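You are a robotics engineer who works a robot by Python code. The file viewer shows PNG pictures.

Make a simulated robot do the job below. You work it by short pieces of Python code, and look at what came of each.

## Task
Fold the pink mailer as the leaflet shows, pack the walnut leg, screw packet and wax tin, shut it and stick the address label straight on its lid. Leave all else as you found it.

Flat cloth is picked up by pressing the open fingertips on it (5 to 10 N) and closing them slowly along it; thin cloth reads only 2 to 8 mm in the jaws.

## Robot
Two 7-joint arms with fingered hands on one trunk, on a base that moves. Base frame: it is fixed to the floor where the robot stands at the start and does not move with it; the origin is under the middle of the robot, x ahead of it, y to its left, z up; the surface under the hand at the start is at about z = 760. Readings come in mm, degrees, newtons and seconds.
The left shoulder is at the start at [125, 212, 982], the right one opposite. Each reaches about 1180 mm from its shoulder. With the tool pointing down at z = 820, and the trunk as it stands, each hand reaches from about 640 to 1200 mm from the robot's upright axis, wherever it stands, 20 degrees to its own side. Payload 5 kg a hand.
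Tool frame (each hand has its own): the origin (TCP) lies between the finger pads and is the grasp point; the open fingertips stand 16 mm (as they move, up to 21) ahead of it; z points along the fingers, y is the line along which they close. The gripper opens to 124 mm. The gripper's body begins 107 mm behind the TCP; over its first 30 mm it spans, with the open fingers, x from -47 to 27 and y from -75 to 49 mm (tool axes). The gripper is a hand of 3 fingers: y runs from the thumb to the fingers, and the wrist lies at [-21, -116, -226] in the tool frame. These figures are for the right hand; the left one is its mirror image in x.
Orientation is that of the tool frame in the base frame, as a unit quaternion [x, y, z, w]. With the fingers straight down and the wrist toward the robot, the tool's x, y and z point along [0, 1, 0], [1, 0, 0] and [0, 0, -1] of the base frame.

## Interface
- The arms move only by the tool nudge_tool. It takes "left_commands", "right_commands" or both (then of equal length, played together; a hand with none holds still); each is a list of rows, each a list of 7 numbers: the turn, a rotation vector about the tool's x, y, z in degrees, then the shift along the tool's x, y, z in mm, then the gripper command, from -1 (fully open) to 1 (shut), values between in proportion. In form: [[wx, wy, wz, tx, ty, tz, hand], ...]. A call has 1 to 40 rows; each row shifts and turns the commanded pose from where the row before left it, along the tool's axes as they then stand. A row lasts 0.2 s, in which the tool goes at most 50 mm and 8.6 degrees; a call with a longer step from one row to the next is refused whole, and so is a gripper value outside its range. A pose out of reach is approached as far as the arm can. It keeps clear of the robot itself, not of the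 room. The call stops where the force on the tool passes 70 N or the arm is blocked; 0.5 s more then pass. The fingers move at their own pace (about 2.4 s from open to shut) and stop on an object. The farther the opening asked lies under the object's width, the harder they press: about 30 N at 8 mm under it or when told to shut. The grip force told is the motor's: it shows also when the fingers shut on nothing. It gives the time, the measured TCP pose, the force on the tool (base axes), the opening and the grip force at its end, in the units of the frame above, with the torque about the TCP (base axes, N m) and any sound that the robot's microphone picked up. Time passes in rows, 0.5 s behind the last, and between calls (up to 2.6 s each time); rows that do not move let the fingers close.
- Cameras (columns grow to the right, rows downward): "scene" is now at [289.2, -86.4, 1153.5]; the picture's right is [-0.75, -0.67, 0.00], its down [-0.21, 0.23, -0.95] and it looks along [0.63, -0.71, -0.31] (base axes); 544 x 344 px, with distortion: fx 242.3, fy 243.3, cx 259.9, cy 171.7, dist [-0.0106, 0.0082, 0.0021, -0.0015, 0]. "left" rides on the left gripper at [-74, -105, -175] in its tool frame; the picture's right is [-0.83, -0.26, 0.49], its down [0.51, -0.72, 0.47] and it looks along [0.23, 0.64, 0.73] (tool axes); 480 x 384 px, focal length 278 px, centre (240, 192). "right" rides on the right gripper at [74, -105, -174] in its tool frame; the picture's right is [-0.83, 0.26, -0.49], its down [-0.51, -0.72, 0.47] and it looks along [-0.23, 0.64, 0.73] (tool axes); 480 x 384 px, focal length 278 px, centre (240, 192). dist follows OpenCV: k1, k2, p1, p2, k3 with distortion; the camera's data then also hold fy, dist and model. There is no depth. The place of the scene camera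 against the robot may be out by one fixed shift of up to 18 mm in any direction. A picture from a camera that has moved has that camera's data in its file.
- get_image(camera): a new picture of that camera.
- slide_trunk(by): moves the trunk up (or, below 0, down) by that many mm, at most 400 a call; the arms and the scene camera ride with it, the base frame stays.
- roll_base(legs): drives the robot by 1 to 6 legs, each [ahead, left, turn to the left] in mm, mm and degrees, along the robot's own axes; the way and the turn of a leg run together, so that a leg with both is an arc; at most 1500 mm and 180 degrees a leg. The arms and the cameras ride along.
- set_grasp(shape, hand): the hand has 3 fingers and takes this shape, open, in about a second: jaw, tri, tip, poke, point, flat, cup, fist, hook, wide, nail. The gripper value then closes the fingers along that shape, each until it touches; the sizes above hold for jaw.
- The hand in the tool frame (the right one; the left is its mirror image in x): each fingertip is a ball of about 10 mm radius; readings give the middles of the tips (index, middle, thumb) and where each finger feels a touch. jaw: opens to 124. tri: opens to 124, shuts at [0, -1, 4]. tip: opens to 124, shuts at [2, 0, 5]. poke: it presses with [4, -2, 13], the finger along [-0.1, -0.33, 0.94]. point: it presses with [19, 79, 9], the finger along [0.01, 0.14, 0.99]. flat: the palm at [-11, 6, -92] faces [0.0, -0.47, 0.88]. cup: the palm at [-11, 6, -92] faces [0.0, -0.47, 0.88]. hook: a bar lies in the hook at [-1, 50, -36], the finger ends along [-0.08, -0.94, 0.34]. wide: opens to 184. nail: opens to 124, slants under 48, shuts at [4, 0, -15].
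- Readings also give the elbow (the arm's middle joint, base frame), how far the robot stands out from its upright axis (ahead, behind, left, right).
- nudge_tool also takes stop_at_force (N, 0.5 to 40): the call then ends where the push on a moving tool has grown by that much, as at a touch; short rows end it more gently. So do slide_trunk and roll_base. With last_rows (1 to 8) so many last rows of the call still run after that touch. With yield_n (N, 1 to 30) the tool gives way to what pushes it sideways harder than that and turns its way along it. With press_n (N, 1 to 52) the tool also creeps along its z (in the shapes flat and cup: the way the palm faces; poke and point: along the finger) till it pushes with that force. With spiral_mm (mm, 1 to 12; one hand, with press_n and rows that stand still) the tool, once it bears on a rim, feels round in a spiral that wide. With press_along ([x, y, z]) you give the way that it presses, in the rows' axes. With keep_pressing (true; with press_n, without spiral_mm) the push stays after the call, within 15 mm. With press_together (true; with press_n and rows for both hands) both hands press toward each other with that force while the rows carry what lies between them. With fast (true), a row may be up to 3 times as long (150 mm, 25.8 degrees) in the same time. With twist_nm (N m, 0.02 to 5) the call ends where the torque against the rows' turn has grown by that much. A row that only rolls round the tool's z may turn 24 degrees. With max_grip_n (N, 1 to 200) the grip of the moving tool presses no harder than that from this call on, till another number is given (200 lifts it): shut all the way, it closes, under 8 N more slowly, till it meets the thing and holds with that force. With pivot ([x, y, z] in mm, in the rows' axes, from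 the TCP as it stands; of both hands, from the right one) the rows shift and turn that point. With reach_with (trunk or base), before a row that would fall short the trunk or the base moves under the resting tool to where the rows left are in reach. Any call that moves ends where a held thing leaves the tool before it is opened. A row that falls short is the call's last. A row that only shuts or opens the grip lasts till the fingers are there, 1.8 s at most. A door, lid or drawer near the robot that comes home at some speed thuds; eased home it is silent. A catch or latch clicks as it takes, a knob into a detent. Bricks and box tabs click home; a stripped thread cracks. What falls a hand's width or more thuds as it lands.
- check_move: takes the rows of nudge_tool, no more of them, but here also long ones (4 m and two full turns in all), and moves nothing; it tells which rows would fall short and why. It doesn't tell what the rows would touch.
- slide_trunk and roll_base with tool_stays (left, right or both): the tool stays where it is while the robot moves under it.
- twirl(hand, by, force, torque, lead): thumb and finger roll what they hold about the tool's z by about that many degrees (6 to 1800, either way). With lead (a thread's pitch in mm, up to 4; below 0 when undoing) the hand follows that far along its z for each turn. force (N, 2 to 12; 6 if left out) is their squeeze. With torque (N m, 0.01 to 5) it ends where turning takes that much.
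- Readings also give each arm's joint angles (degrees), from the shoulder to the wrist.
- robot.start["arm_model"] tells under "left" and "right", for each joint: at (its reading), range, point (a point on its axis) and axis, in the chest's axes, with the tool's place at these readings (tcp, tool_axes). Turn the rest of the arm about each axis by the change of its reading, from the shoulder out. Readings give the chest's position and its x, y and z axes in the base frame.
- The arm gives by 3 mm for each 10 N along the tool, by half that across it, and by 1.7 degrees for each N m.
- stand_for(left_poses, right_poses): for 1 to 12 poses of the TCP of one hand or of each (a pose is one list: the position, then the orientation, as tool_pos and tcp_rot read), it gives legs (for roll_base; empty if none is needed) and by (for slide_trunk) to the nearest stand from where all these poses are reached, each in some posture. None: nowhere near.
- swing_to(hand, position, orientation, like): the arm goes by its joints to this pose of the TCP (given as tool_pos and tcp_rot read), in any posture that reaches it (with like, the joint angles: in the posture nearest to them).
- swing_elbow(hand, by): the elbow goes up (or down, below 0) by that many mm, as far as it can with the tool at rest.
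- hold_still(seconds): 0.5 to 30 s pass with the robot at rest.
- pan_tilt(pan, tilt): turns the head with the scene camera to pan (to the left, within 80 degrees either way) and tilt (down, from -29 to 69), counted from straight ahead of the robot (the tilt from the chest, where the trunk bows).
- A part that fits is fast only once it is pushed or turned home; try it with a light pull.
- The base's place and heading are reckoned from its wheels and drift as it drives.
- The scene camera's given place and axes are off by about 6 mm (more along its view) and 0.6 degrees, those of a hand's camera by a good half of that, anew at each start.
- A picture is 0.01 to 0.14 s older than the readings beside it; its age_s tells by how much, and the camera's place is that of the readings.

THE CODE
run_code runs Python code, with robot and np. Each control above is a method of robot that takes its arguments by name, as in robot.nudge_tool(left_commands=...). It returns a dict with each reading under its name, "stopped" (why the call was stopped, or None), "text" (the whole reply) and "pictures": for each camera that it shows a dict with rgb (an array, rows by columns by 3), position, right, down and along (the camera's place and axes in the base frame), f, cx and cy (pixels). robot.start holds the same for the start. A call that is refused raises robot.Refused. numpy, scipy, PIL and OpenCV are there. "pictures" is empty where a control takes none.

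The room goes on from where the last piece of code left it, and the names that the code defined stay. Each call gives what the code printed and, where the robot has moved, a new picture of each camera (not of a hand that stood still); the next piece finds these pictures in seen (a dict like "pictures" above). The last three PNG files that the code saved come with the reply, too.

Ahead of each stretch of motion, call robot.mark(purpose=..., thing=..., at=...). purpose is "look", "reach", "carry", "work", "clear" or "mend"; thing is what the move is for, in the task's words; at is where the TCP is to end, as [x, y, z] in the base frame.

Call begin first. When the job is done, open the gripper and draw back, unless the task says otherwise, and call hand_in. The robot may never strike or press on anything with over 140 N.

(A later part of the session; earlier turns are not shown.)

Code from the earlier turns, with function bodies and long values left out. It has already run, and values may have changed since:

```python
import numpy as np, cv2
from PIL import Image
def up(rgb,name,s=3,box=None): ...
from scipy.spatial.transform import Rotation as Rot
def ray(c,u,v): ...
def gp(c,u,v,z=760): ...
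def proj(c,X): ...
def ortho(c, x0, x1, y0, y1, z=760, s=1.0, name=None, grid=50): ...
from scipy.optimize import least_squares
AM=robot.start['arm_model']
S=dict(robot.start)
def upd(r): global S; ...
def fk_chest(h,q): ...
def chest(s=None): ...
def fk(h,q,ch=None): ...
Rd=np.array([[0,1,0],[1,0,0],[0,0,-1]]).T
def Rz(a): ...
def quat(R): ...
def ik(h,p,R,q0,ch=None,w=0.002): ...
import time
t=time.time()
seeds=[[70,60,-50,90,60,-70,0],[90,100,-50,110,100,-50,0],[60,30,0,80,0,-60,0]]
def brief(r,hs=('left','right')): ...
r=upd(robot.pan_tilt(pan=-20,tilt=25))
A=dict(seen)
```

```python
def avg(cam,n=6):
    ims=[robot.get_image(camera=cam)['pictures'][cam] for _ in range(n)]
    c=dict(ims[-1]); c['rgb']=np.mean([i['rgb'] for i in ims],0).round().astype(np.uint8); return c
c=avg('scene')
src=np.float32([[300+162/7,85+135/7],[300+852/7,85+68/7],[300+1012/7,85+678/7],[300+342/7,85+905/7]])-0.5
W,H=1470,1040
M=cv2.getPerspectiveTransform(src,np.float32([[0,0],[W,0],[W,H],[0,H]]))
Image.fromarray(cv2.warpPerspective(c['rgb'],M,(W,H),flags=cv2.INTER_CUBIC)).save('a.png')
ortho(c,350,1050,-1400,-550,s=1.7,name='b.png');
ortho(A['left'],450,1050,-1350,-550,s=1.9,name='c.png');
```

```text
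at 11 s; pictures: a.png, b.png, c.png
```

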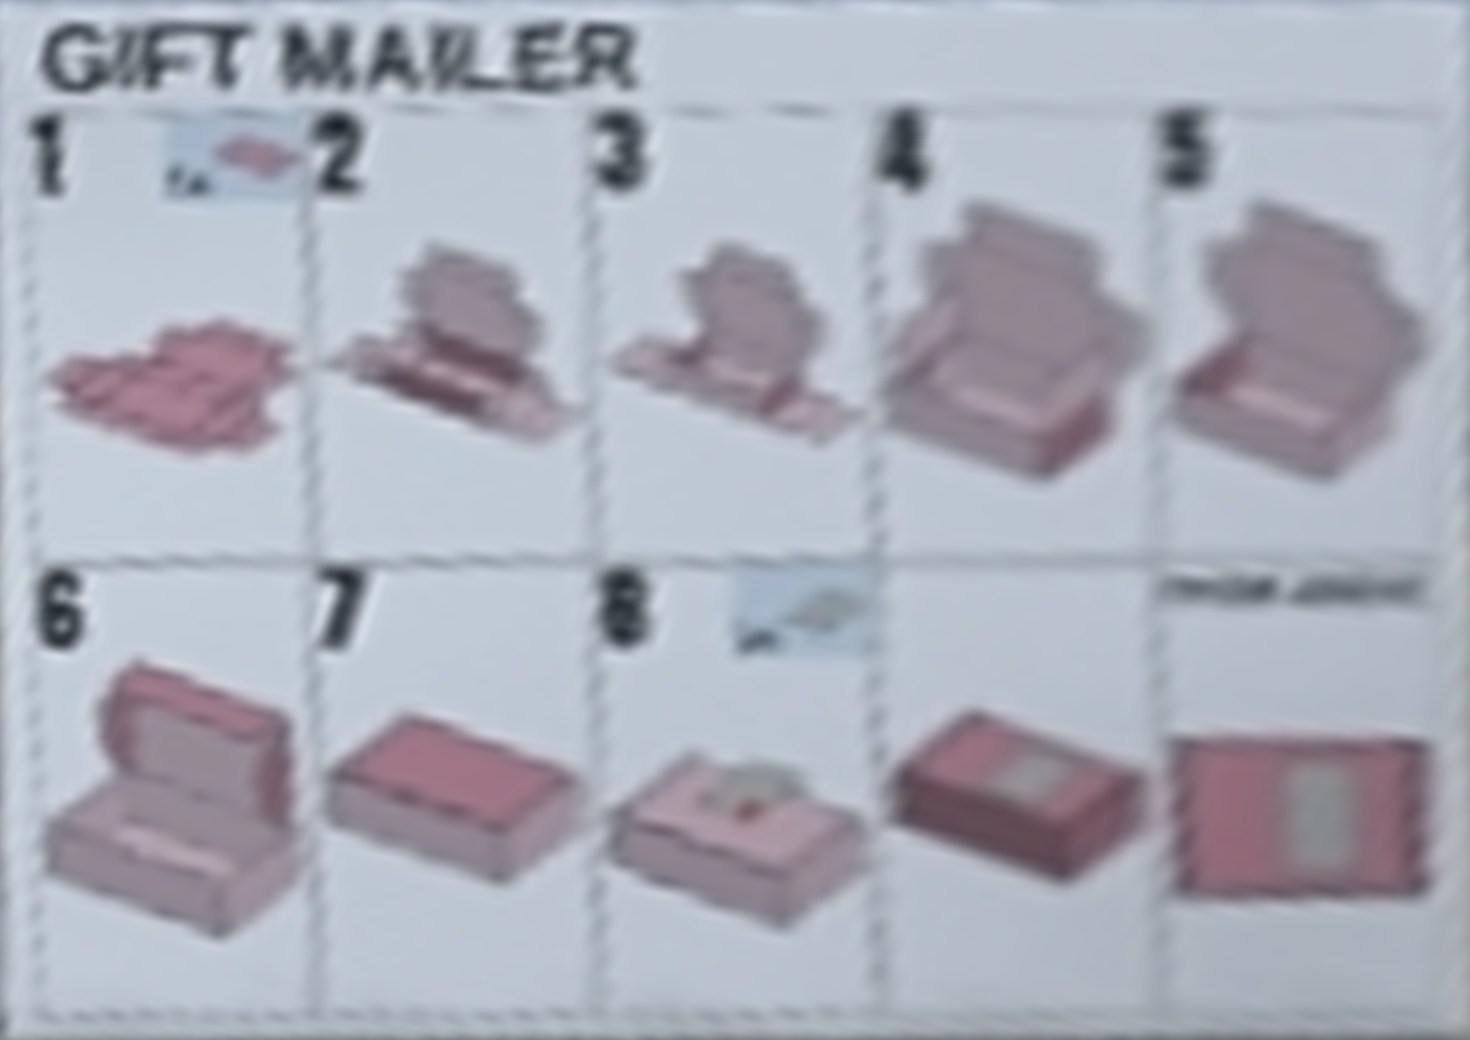

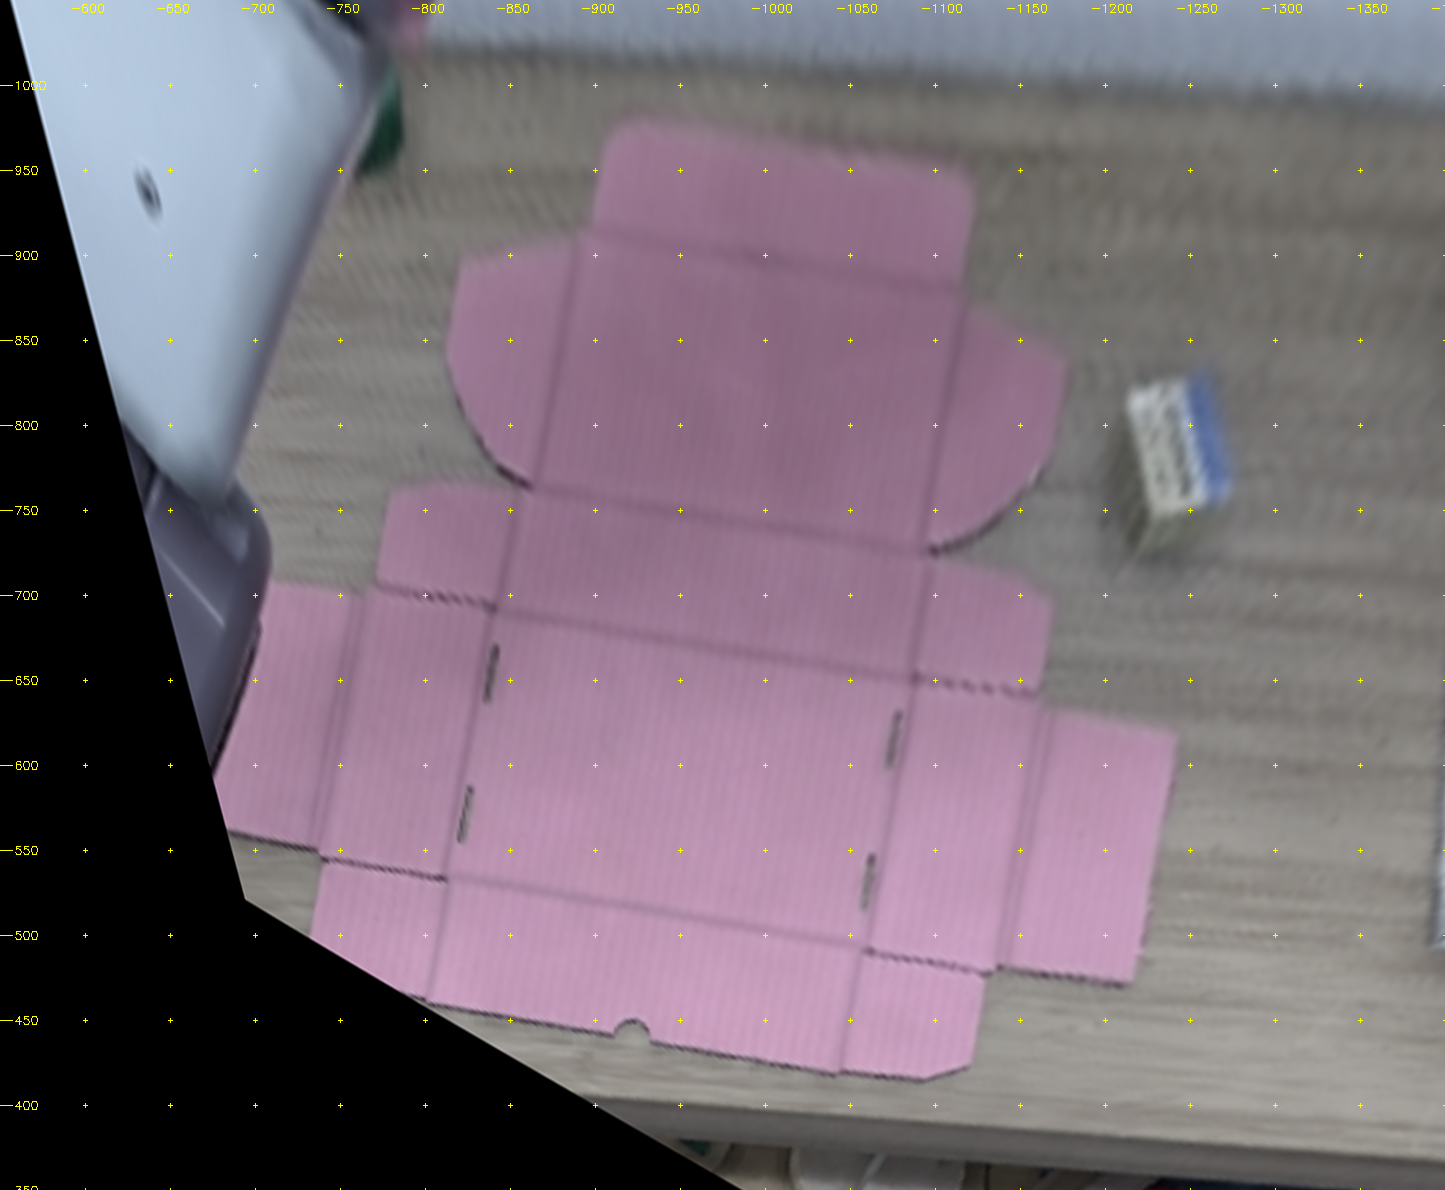

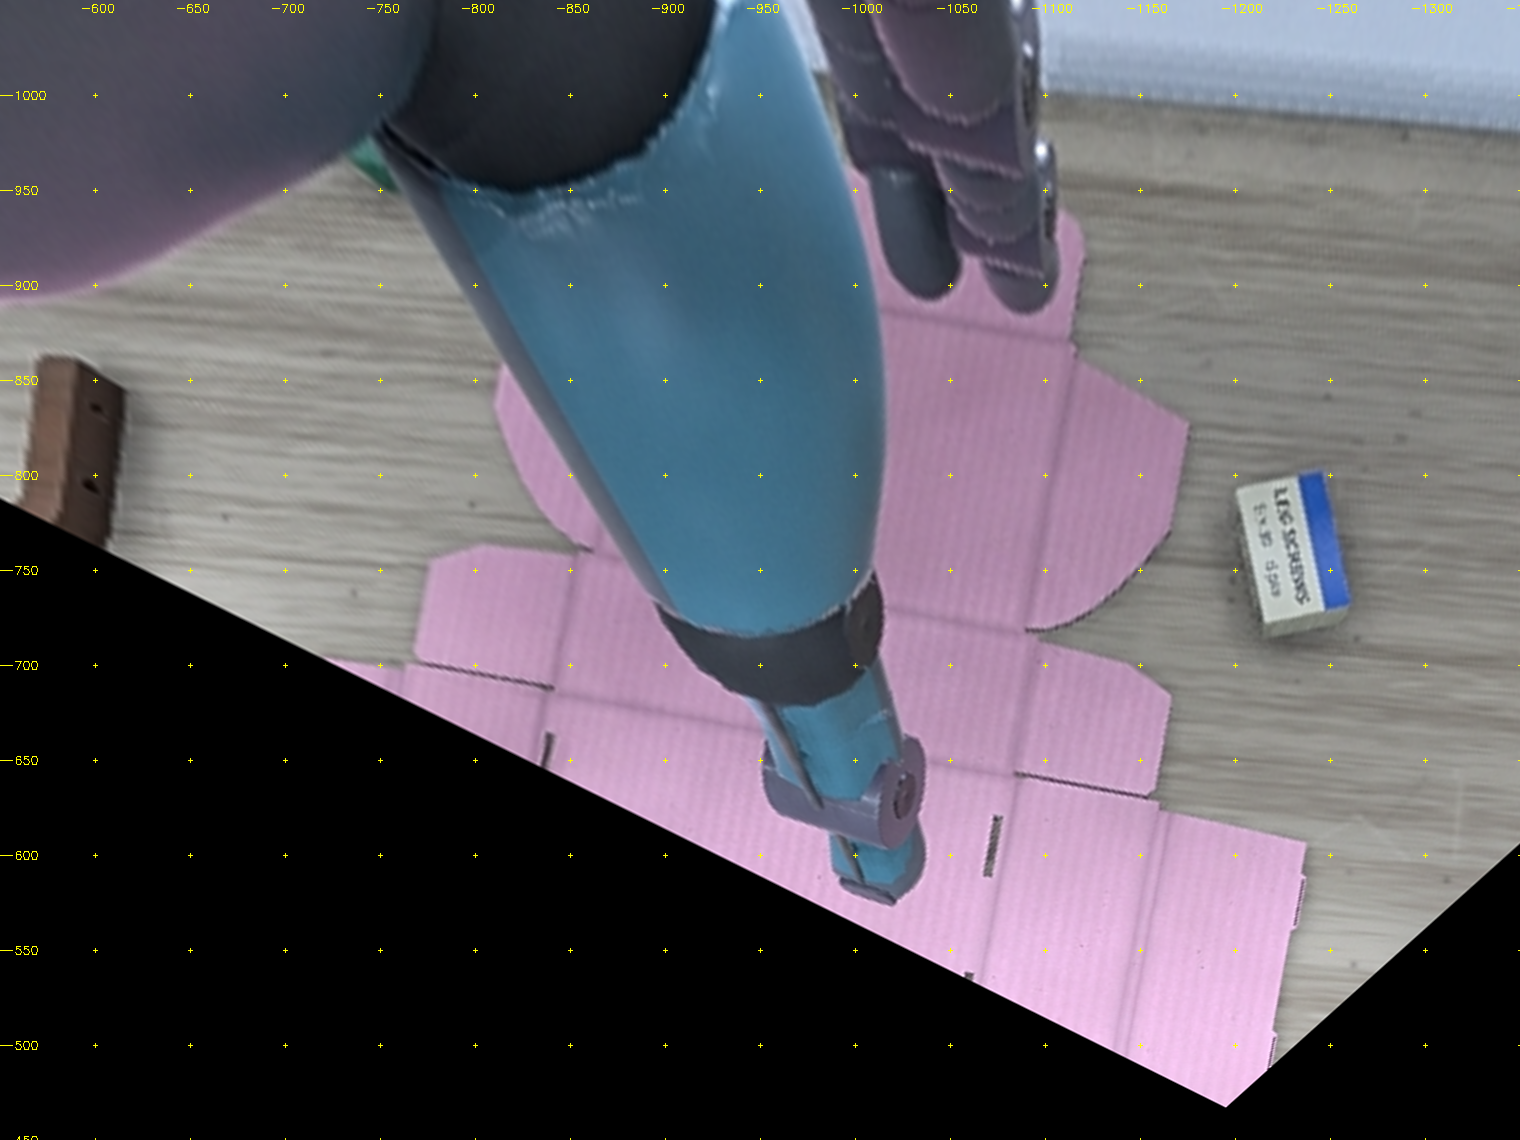

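```python
robot.mark(purpose='reach',thing='pink mailer',at=S['left_tool_pos'])
r=upd(robot.slide_trunk(by=200,tool_stays='both'))
print(r['text'])
r=upd(robot.pan_tilt(pan=0,tilt=32))
```

```text
time: 14.8
left_tool_pos: [610.9, -1107.6, 984.8]
left_tcp_rot: [0.764, 0.645, 0.0, -0.001]
left_ft_force: [0.0, 0.2, -0.2]
left_ft_torque: [0.02, -0.01, 0.02]
left_gripper_width: 123.7
left_grip_force: 0.1
left_shape: jaw
left_fingertips: [[-8.5, 70.5, 4.2], [15.0, 71.9, 5.3], [-0.5, -71.8, 1.7]]
left_joint angles: [100.3, 7.3, -58.7, 89.2, 31.2, -100.0, 59.1]
left_elbow: [402.6, -676.3, 1027.8]
right_tool_pos: [211.5, -1571.5, 918.0]
right_tcp_rot: [0.764, 0.645, 0.0, 0.0]
right_ft_force: [0.8, 1.1, 0.3]
right_ft_torque: [-0.01, 0.0, 0.03]
right_gripper_width: 123.7
right_grip_force: 0.1
right_shape: jaw
right_fingertips: [[9.6, 71.5, 3.8], [-15.7, 72.4, 5.7], [-0.2, -72.0, 1.8]]
right_joint angles: [71.5, 115.2, -63.3, 112.8, 101.0, -27.8, 0.0]
right_elbow: [-295.2, -1470.6, 1326.8]
trunk travel left (down, up): [-375.0, 188.0]
robot x, y, heading: [-167.1, -823.6, -9.5]
stands out: [913.0, 278.0, 326.0, 765.0]
chest position: [-103.5, -834.8, 1191.8]
chest axes: [[0.8431, -0.1445, -0.5179], [0.169, 0.9856, 0.0001], [0.5105, -0.0876, 0.8554]]
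head pan, tilt: [-20.0, 25.0]
at 16 s; pictures: scene
```

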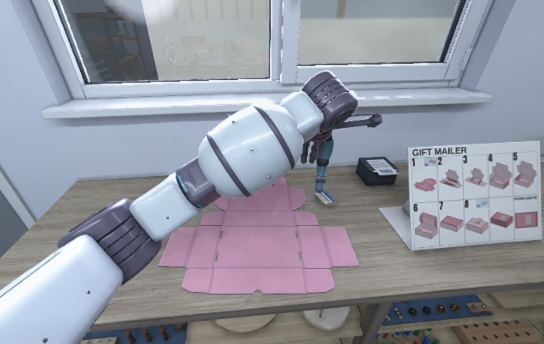

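```python
from scipy.spatial.transform import Slerp
C1=avg('scene'); print({k:v for k,v in C1.items() if k!='rgb'})
B=dict(o=np.array([589.,-950.,760.]),yaw=-9.7)
def W(p): return B['o']+Rz(B['yaw'])@np.array(p,float)
def Lc(p): return Rz(-B['yaw'])@(np.array(p,float)-B['o'])
def Rx(a): return Rot.from_euler('x',a,degrees=True).as_matrix()
def Ry(a): return Rot.from_euler('y',a,degrees=True).as_matrix()
def locam(c):
    d=dict(c); R=Rz(-B['yaw'])
    d['position']=Lc(c['position'])
    for k in('right','down','along'): d[k]=R@np.array(c[k])
    return d
def lortho(c,name,x0=-220,x1=420,y0=-350,y1=350,z=2,s=2.0,grid=50): return ortho(locam(c),x0,x1,y0,y1,z=z,s=s,name=name,grid=grid)
lortho(C1,'a.png'); lortho(c,'b.png'); lortho(A['left'],'c.png');
```

```text
{'position': array([  91. , -868.7, 1339.7]), 'right': array([-0.1695, -0.9855,  0.    ]), 'down': array([-0.5221,  0.0898, -0.8481]), 'along': array([ 0.8359, -0.1438, -0.5298]), 'f': 242.3, 'cx': 259.9, 'cy': 171.7, 'fy': 243.3, 'dist': array([-0.0106,  0.0082,  0.0021, -0.0015,  0.    ]), 'model': 'radial', 'age_s': 0.115}
at 16 s; pictures: a.png, b.png, c.png
```

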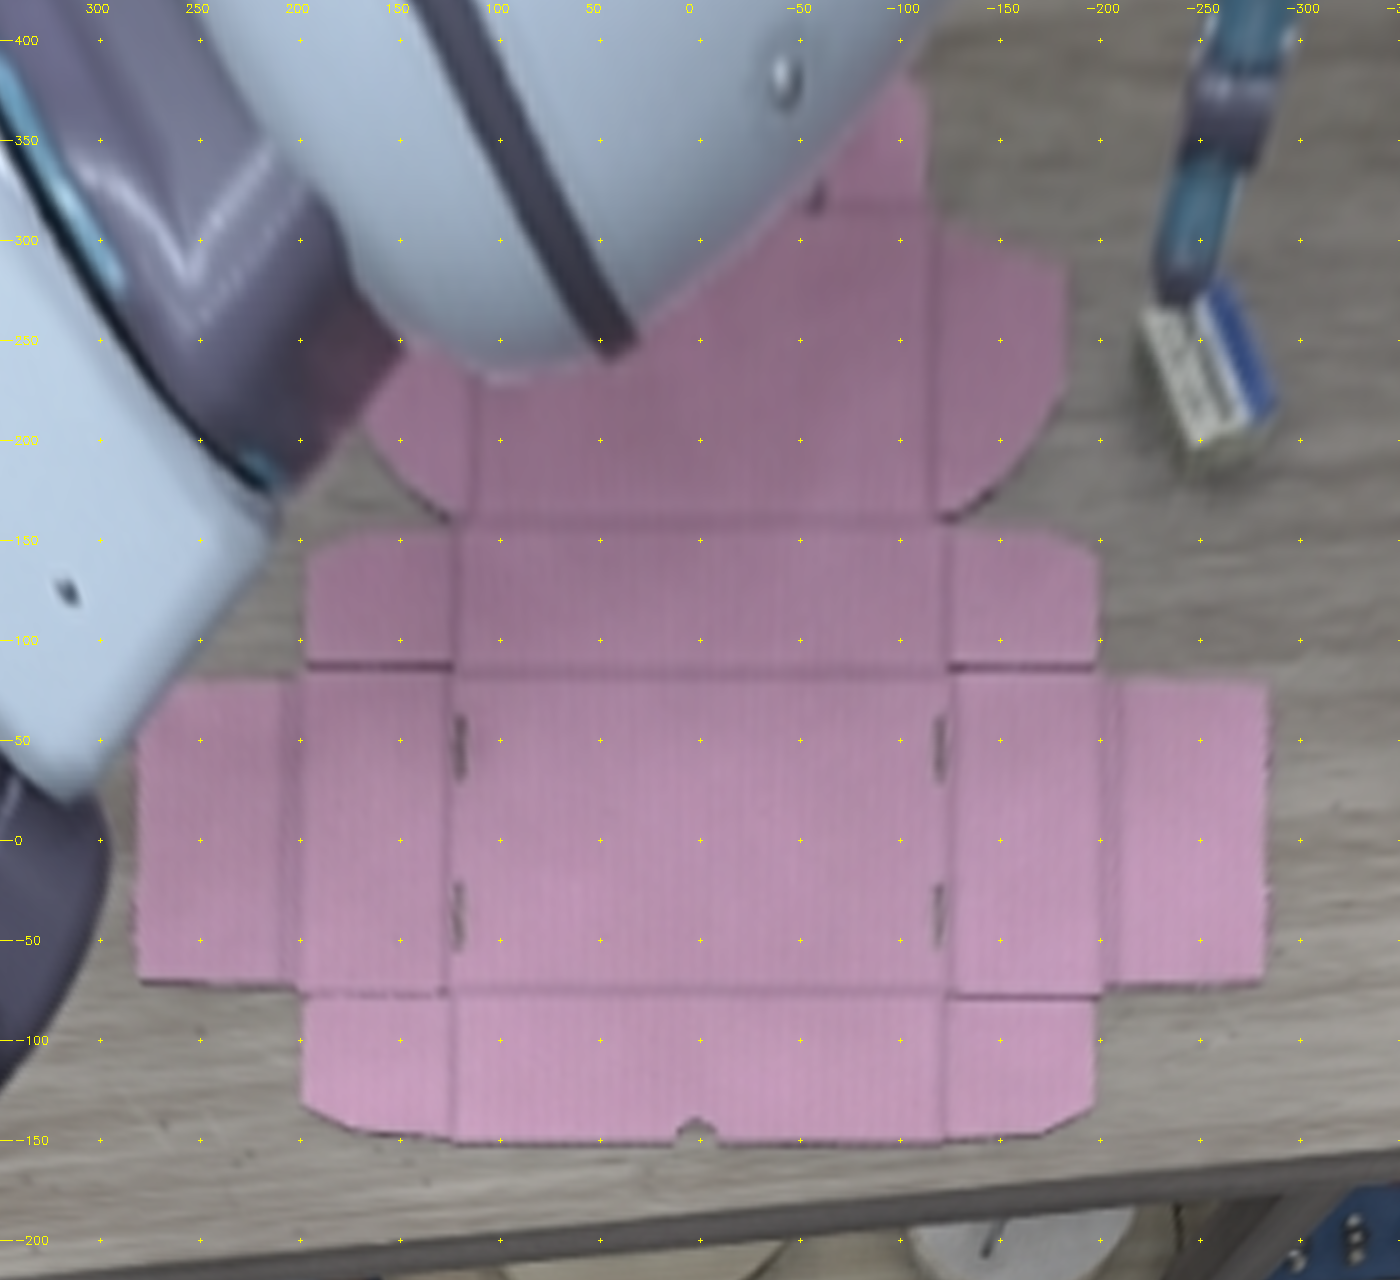

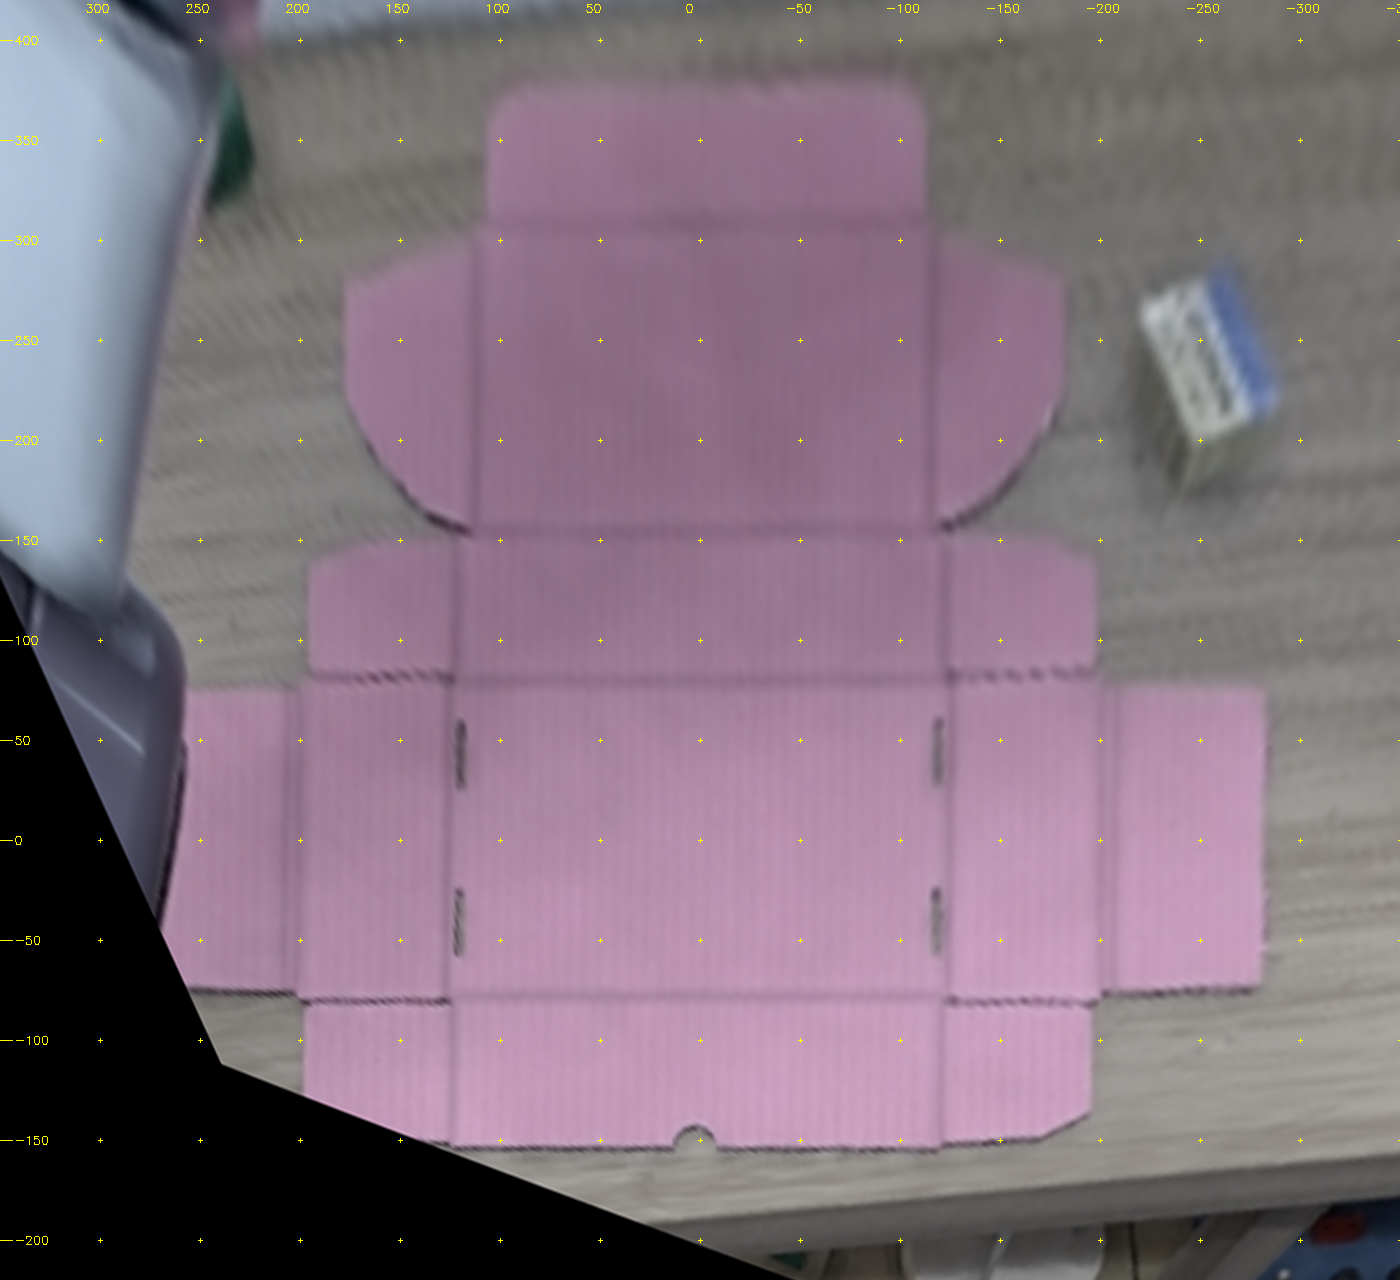

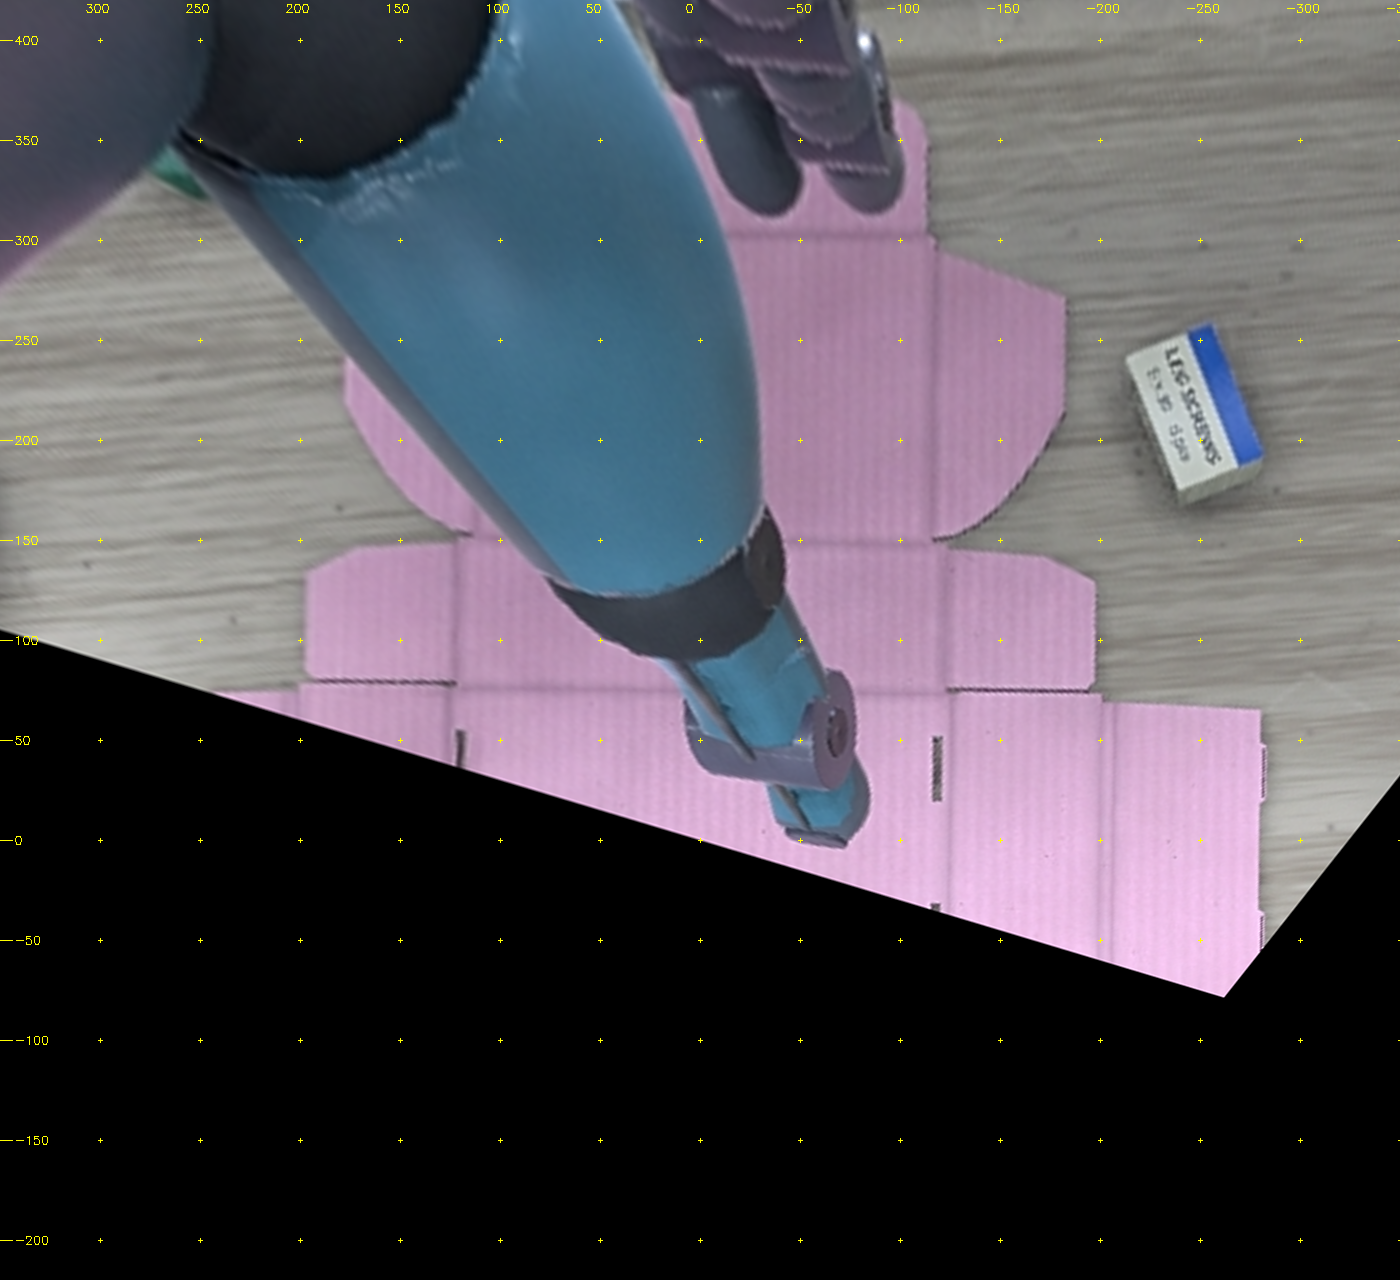

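```python
robot.mark(purpose='reach',thing='pink mailer',at=W([60,-170,225]).tolist())
r=upd(robot.roll_base(legs=[[120,0,0]]))
r=upd(robot.set_grasp(shape='nail',hand='right'))
r=upd(robot.set_grasp(shape='nail',hand='left'))
print(r['text'])
```

```text
time: 19.8
left_tool_pos: [731.8, -1128.5, 986.8]
left_tcp_rot: [0.764, 0.645, 0.0, -0.001]
left_ft_force: [0.3, 0.1, -0.6]
left_ft_torque: [0.0, 0.01, -0.03]
left_gripper_width: 119.1
left_grip_force: 0.1
left_shape: nail
left_fingertips: [[-0.8, 68.1, 3.9], [13.4, -4.2, -51.4], [-0.5, -71.8, 1.7]]
left_joint angles: [100.3, 7.3, -58.6, 89.2, 31.2, -100.0, 59.1]
left_elbow: [524.3, -697.1, 1029.5]
right_tool_pos: [330.9, -1591.8, 918.7]
right_tcp_rot: [0.764, 0.645, 0.0, 0.0]
right_ft_force: [0.0, 0.8, -0.4]
right_ft_torque: [-0.02, -0.01, -0.01]
right_gripper_width: 116.1
right_grip_force: 0.1
right_shape: nail
right_fingertips: [[1.6, 71.3, 2.9], [-12.5, -4.0, -57.4], [-0.2, -72.0, 1.8]]
right_joint angles: [71.5, 115.2, -63.2, 112.8, 101.1, -27.8, 0.0]
right_elbow: [-180.3, -1489.1, 1326.3]
trunk travel left (down, up): [-376.0, 188.0]
robot x, y, heading: [-50.6, -844.5, -9.5]
stands out: [897.0, 278.0, 326.0, 765.0]
chest position: [15.3, -854.7, 1191.1]
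chest axes: [[0.8433, -0.1442, -0.5178], [0.1685, 0.9857, 0.0], [0.5104, -0.0873, 0.8555]]
head pan, tilt: [0.0, 32.0]
at 20 s; pictures: scene, right, left
```

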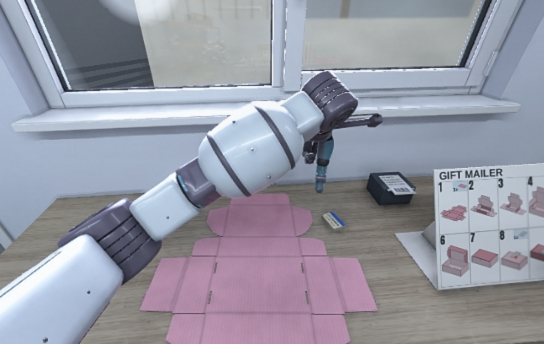

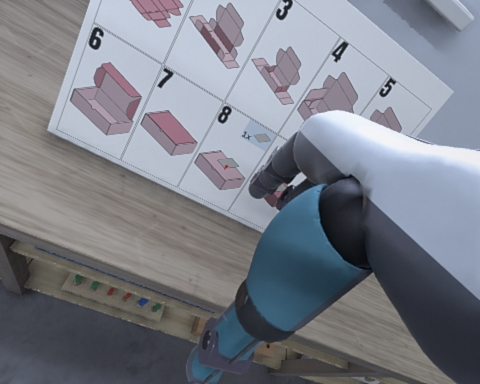

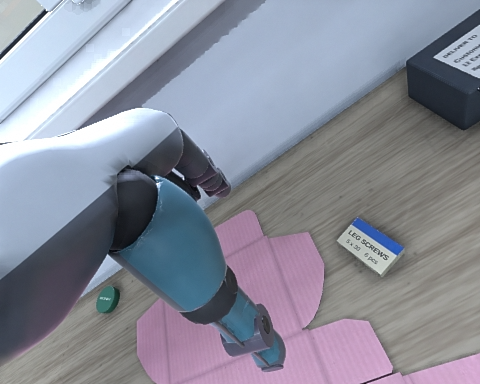

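```python
def meas(h): return np.array(S[h+'_tool_pos'],float), Rot.from_quat(S[h+'_tcp_rot']).as_matrix()
def lpose(h):
    p,R=meas(h); return Lc(p), Rz(-B['yaw'])@R
def ori(yaw=0,pitch=0,roll=0):
    # local orientation. pitch>0: fingers lean toward tool +y (away from the wrist); roll about the horizontal heading
    return Rz(yaw)@Ry(-pitch)@Rx(roll)@Rd
def gv(w): return float(np.clip(1-2*w/124,-1,1))
G={'left':-1.0,'right':-1.0}
CMD={}
def sync(h):
    CMD[h]=meas(h)
sync('left');sync('right')
def dense(h,wps,blend=25):
    # wps: list of (p_local,R_local or None,g or None) ; returns dense world samples
    p0,R0=CMD[h]; ps=[p0];Rs=[R0];gs=[G[h]]
    for w in wps:
        p,R,g=(list(w)+[None,None])[:3]
        ps.append(W(p) if p is not None else ps[-1]); Rs.append(Rz(B['yaw'])@R if R is not None else Rs[-1]); gs.append(g if g is not None else gs[-1])
    return np.array(ps),Rot.from_matrix(np.array(Rs)),np.array(gs)
def timing(ps,Rs,gs,v,w):
    dp=np.linalg.norm(np.diff(ps,axis=0),axis=1); da=np.degrees((Rs[:-1].inv()*Rs[1:]).magnitude())
    return np.maximum.reduce([dp/v,da/w,np.abs(np.diff(gs))/0.8,np.full(len(dp),1e-4)])
def mkrows(h,wps,v=150,w=35,n=None,ease=True,blend=0):
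    ps,Rs,gs=dense(h,wps); dt=timing(ps,Rs,gs,v,w); T=np.r_[0,np.cumsum(dt)]
    if n is None: n=max(1,int(np.ceil(T[-1]/0.2-1e-6))+(1 if ease and T[-1]>0.5 else 0))
    sp=np.ones(n)
    if ease and n>=4: sp[0]=sp[-1]=0.5
    ts=np.cumsum(sp)/sp.sum()*T[-1]; ts[-1]=T[-1]
    sl=Slerp(T,Rs)
    def pos(t): return np.array([np.interp(t,T,ps[:,k]) for k in range(3)])
    rows=[];p,R=CMD[h]
    for t in ts:
        b=min(blend,t,T[-1]-t)
        pn=np.mean([pos(t+x*b) for x in np.linspace(-1,1,9)],0) if b>0 else pos(t)
        Rn=sl(min(t,T[-1])).as_matrix()
        rows.append(list(np.degrees(Rot.from_matrix(R.T@Rn).as_rotvec()))+list(R.T@(pn-p))+[float(np.clip(np.interp(t,T,gs),-1,1))]); p,R=pn,Rn
    return [[float(x) for x in r] for r in rows],(p,R),float(gs[-1])
def plan(L=None,R=None,v=150,w=35,ease=True,blend=0,pad=0):
    out={}
    req={h:x for h,x in(('left',L),('right',R)) if x is not None}
    n=max(len(mkrows(h,x,v,w,ease=ease)[0]) for h,x in req.items())
    for h,x in req.items():
        rows,e,g=mkrows(h,x,v,w,n=n,ease=ease,blend=blend)
        out[h]=(rows+[[0,0,0,0,0,0,g]]*pad,e,g)
    return out
def check(L=None,R=None,**k):
    pl=plan(L,R,**k); r=robot.check_move(**{h+'_commands':x[0] for h,x in pl.items()}); print(len(list(pl.values())[0][0]),'rows:',r['text']); return r
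def state(hs=('left','right')):
    for h in hs:
        p,R=lpose(h); Ri=Rz(-B['yaw'])
        tips=[(p+R@np.array(t)).round(1).tolist() for t in S[h+'_fingertips']]
        print(f"{h}: p={p.round(1).tolist()} z={R[:,2].round(2).tolist()} y={R[:,1].round(2).tolist()} F={(Ri@np.array(S[h+'_ft_force'])).round(1).tolist()} w={S[h+'_gripper_width']} gf={S[h+'_grip_force']}\n   tips={tips} J={np.round(S[h+'_joint angles']).astype(int).tolist()} el={Lc(S[h+'_elbow']).round().tolist()}")
LOG=[]
def extra(r):
    known=('time','left_tool','left_tcp','left_ft','left_grip','left_shape','left_fingertips','left_joint','left_elbow','right_tool','right_tcp','right_ft','right_grip','right_shape','right_fingertips','right_joint','right_elbow','trunk','robot x','stands','chest','head')
    for l in r['text'].split('\n'):
        if not l.startswith(known): print('  >>',l)
def go(L=None,R=None,v=150,w=35,ease=True,blend=0,pad=0,quiet=False,**kw):
    pl=plan(L,R,v,w,ease,blend,pad)
    r=upd(robot.nudge_tool(**{h+'_commands':x[0] for h,x in pl.items()},**kw)); LOG.append(r)
    for h,x in pl.items():
        G[h]=x[2]
        err=np.linalg.norm(meas(h)[0]-x[1][0])
        if r['stopped'] or 'press_n' in kw or 'yield_n' in kw or err>4: sync(h)
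        else: CMD[h]=x[1]
        if not quiet: print(h,'err',(Lc(meas(h)[0])-Lc(x[1][0])).round(1), 'ang %.1f'%np.degrees(Rot.from_matrix(meas(h)[1].T@x[1][1]).magnitude()))
    if not quiet: print('t',r['time'],'stopped',r['stopped']); state(tuple(pl))
    extra(r)
    return r
def mark(purpose,thing,p): robot.mark(purpose=purpose,thing=thing,at=[float(x) for x in W(p)])
state()
check(L=[([40,0,190],ori(-50)),([10,60,70],ori(-90),gv(60))],R=[([-150,-350,170],ori(0)),([-140,-50,60],ori(0),gv(40))],v=200,blend=0.5)
```

```text
left: p=[170.8, -151.9, 226.8] z=[-0.0, 0.0, -1.0] y=[1.0, 0.0, -0.0] F=[0.3, 0.1, -0.6] w=119.1 gf=0.1
   tips=[[238.9, -152.6, 222.8], [166.7, -138.6, 278.2], [99.0, -152.4, 225.2]] J=[100, 7, -59, 89, 31, -100, 59] el=[-106.0, 238.0, 270.0]
right: p=[-146.3, -676.1, 158.7] z=[0.0, 0.0, -1.0] y=[1.0, 0.0, 0.0] F=[-0.1, 0.8, -0.4] w=116.1 gf=0.1
   tips=[[-75.0, -674.5, 155.8], [-150.3, -688.6, 216.1], [-218.3, -676.4, 156.9]] J=[72, 115, -63, 113, 101, -28, 0] el=[-667.0, -661.0, 566.0]
18 rows: right hand would fall short: row 9, 10, 11, 12, 13, 14, 15, 16, 17, 18 (row 9: joint 4 at its end (1 is at the shoulder); short by 33.0 mm and 0.0 degrees; another posture of the arm reaches the last pose; with reach_with the robot looks for a place from which the rows are in reach)
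left fingertips at the last pose, as now bent (base frame): [[597.0, -958.0, 824.0], [623.0, -890.0, 885.0], [621.0, -821.0, 826.0]]
right fingertips at the last pose, as now bent (base frame): [[514.0, -987.0, 817.0], [438.0, -988.0, 877.0], [373.0, -964.0, 818.0]]
at 22 s; pictures: scene
```

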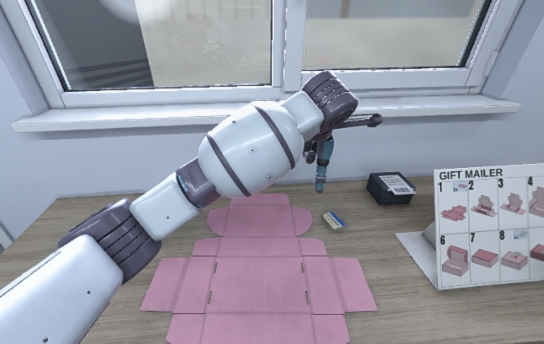

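```python
q=np.array(S['right_joint angles']);q[3]=144
pts=fk('right',q)[2]; print(np.linalg.norm(pts[5]-pts[1]), Lc(pts[1]), Lc(S['chest position']))
check(R=[([-140,-500,120],ori(0)),([-100,-250,70],ori(0)),([-135,-50,45],ori(0),gv(40))],v=200,blend=0.5)
check(R=[([-140,-500,120],ori(0)),([-100,-250,70],ori(0)),([-135,-50,45],ori(0),gv(40)),([-135,-50,0],),([-80,-50,60],)],v=200,blend=0.5)
```

```text
354.35308619867254 [-564.44665995 -214.4254983   420.744     ] [-581.55511809   -2.72481645  431.1       ]
21 rows: every row is in reach
right fingertips at the last pose, as now bent (base frame): [[519.0, -988.0, 802.0], [442.0, -989.0, 862.0], [377.0, -964.0, 803.0]]
24 rows: every row is in reach
right fingertips at the last pose, as now bent (base frame): [[572.0, -997.0, 817.0], [496.0, -998.0, 877.0], [431.0, -973.0, 818.0]]
at 24 s; pictures: scene
```

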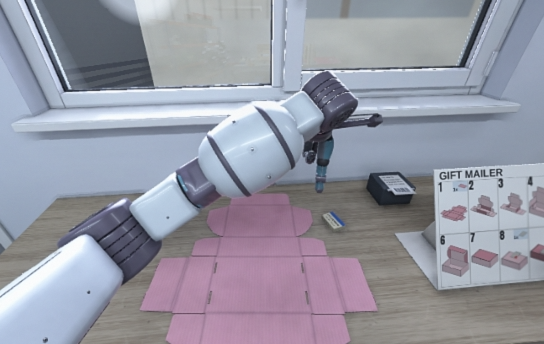

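```python
mark('reach','pink mailer',[-135,-50,45])
go(L=[([40,0,190],ori(-50)),([10,65,45],ori(-90),gv(64))],R=[([-140,-500,120],ori(0)),([-100,-250,70],ori(0)),([-135,-50,45],ori(0),gv(40))],v=200,blend=0.5)
r=upd(robot.pan_tilt(pan=0,tilt=48))
```

```text
left err [ 0.1 -0.6  0.6] ang 0.2
right err [ 1.9  0.7 -0.1] ang 0.1
t 28.9 stopped None
left: p=[10.1, 64.4, 45.6] z=[0.0, -0.0, -1.0] y=[0.0, -1.0, 0.0] F=[0.1, 0.6, 0.7] w=70.1 gf=7.7
   tips=[[10.0, 28.7, 43.1], [23.2, 69.8, 103.2], [9.0, 102.6, 45.1]] J=[80, 42, -54, 106, 86, -73, -39] el=[-264.0, 504.0, 191.0]
right: p=[-133.1, -49.3, 44.9] z=[0.0, 0.0, -1.0] y=[1.0, 0.0, 0.0] F=[0.5, -0.0, 0.2] w=41.6 gf=0.1
   tips=[[-103.8, -46.0, 58.6], [-137.7, -62.7, 100.4], [-165.3, -47.1, 62.1]] J=[75, 40, -69, 141, 20, -104, 78] el=[-282.0, -493.0, 146.0]
  >> left joints allow a turn about the tool's z of: [150.0, -120.0]
  >> right joints allow a turn about the tool's z of: [10.0, -270.0]
at 30 s; pictures: scene, right, left
```

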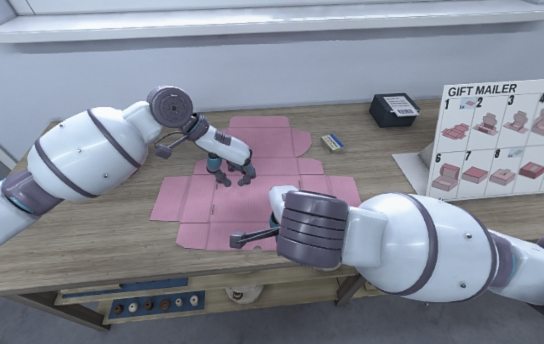

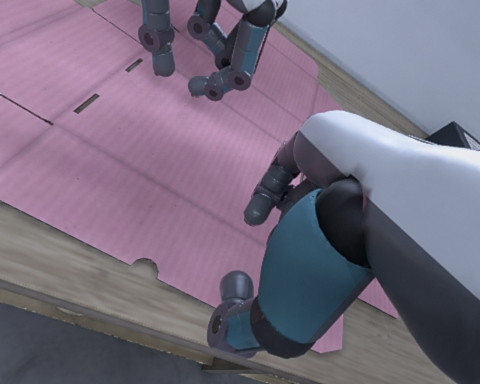

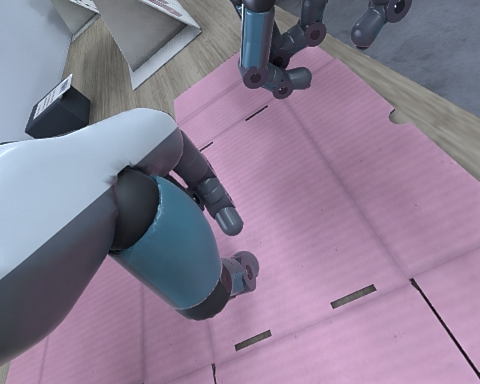

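```python
cr=avg('right',4); cl=avg('left',4)
up(cr['rgb'],'a.png',3); up(cl['rgb'],'b.png',7,(220,0,420,130))
i1=lortho(cr,None,x0=-220,x1=180,y0=-150,y1=250,s=2); i2=lortho(cl,None,x0=-220,x1=180,y0=-150,y1=250,s=2)
Image.fromarray(np.hstack([i1,i2])).save('c.png')
print(S['right_fingertips'],S['left_fingertips'])
```

```text
[[3.9, 30.6, -14.7], [-13.3, -4.5, -55.5], [3.0, -30.7, -16.9]] [[-2.9, 17.7, -3.5], [13.0, -4.1, -69.9], [-2.1, -18.6, -1.3]]
at 30 s; pictures: a.png, b.png, c.png
```

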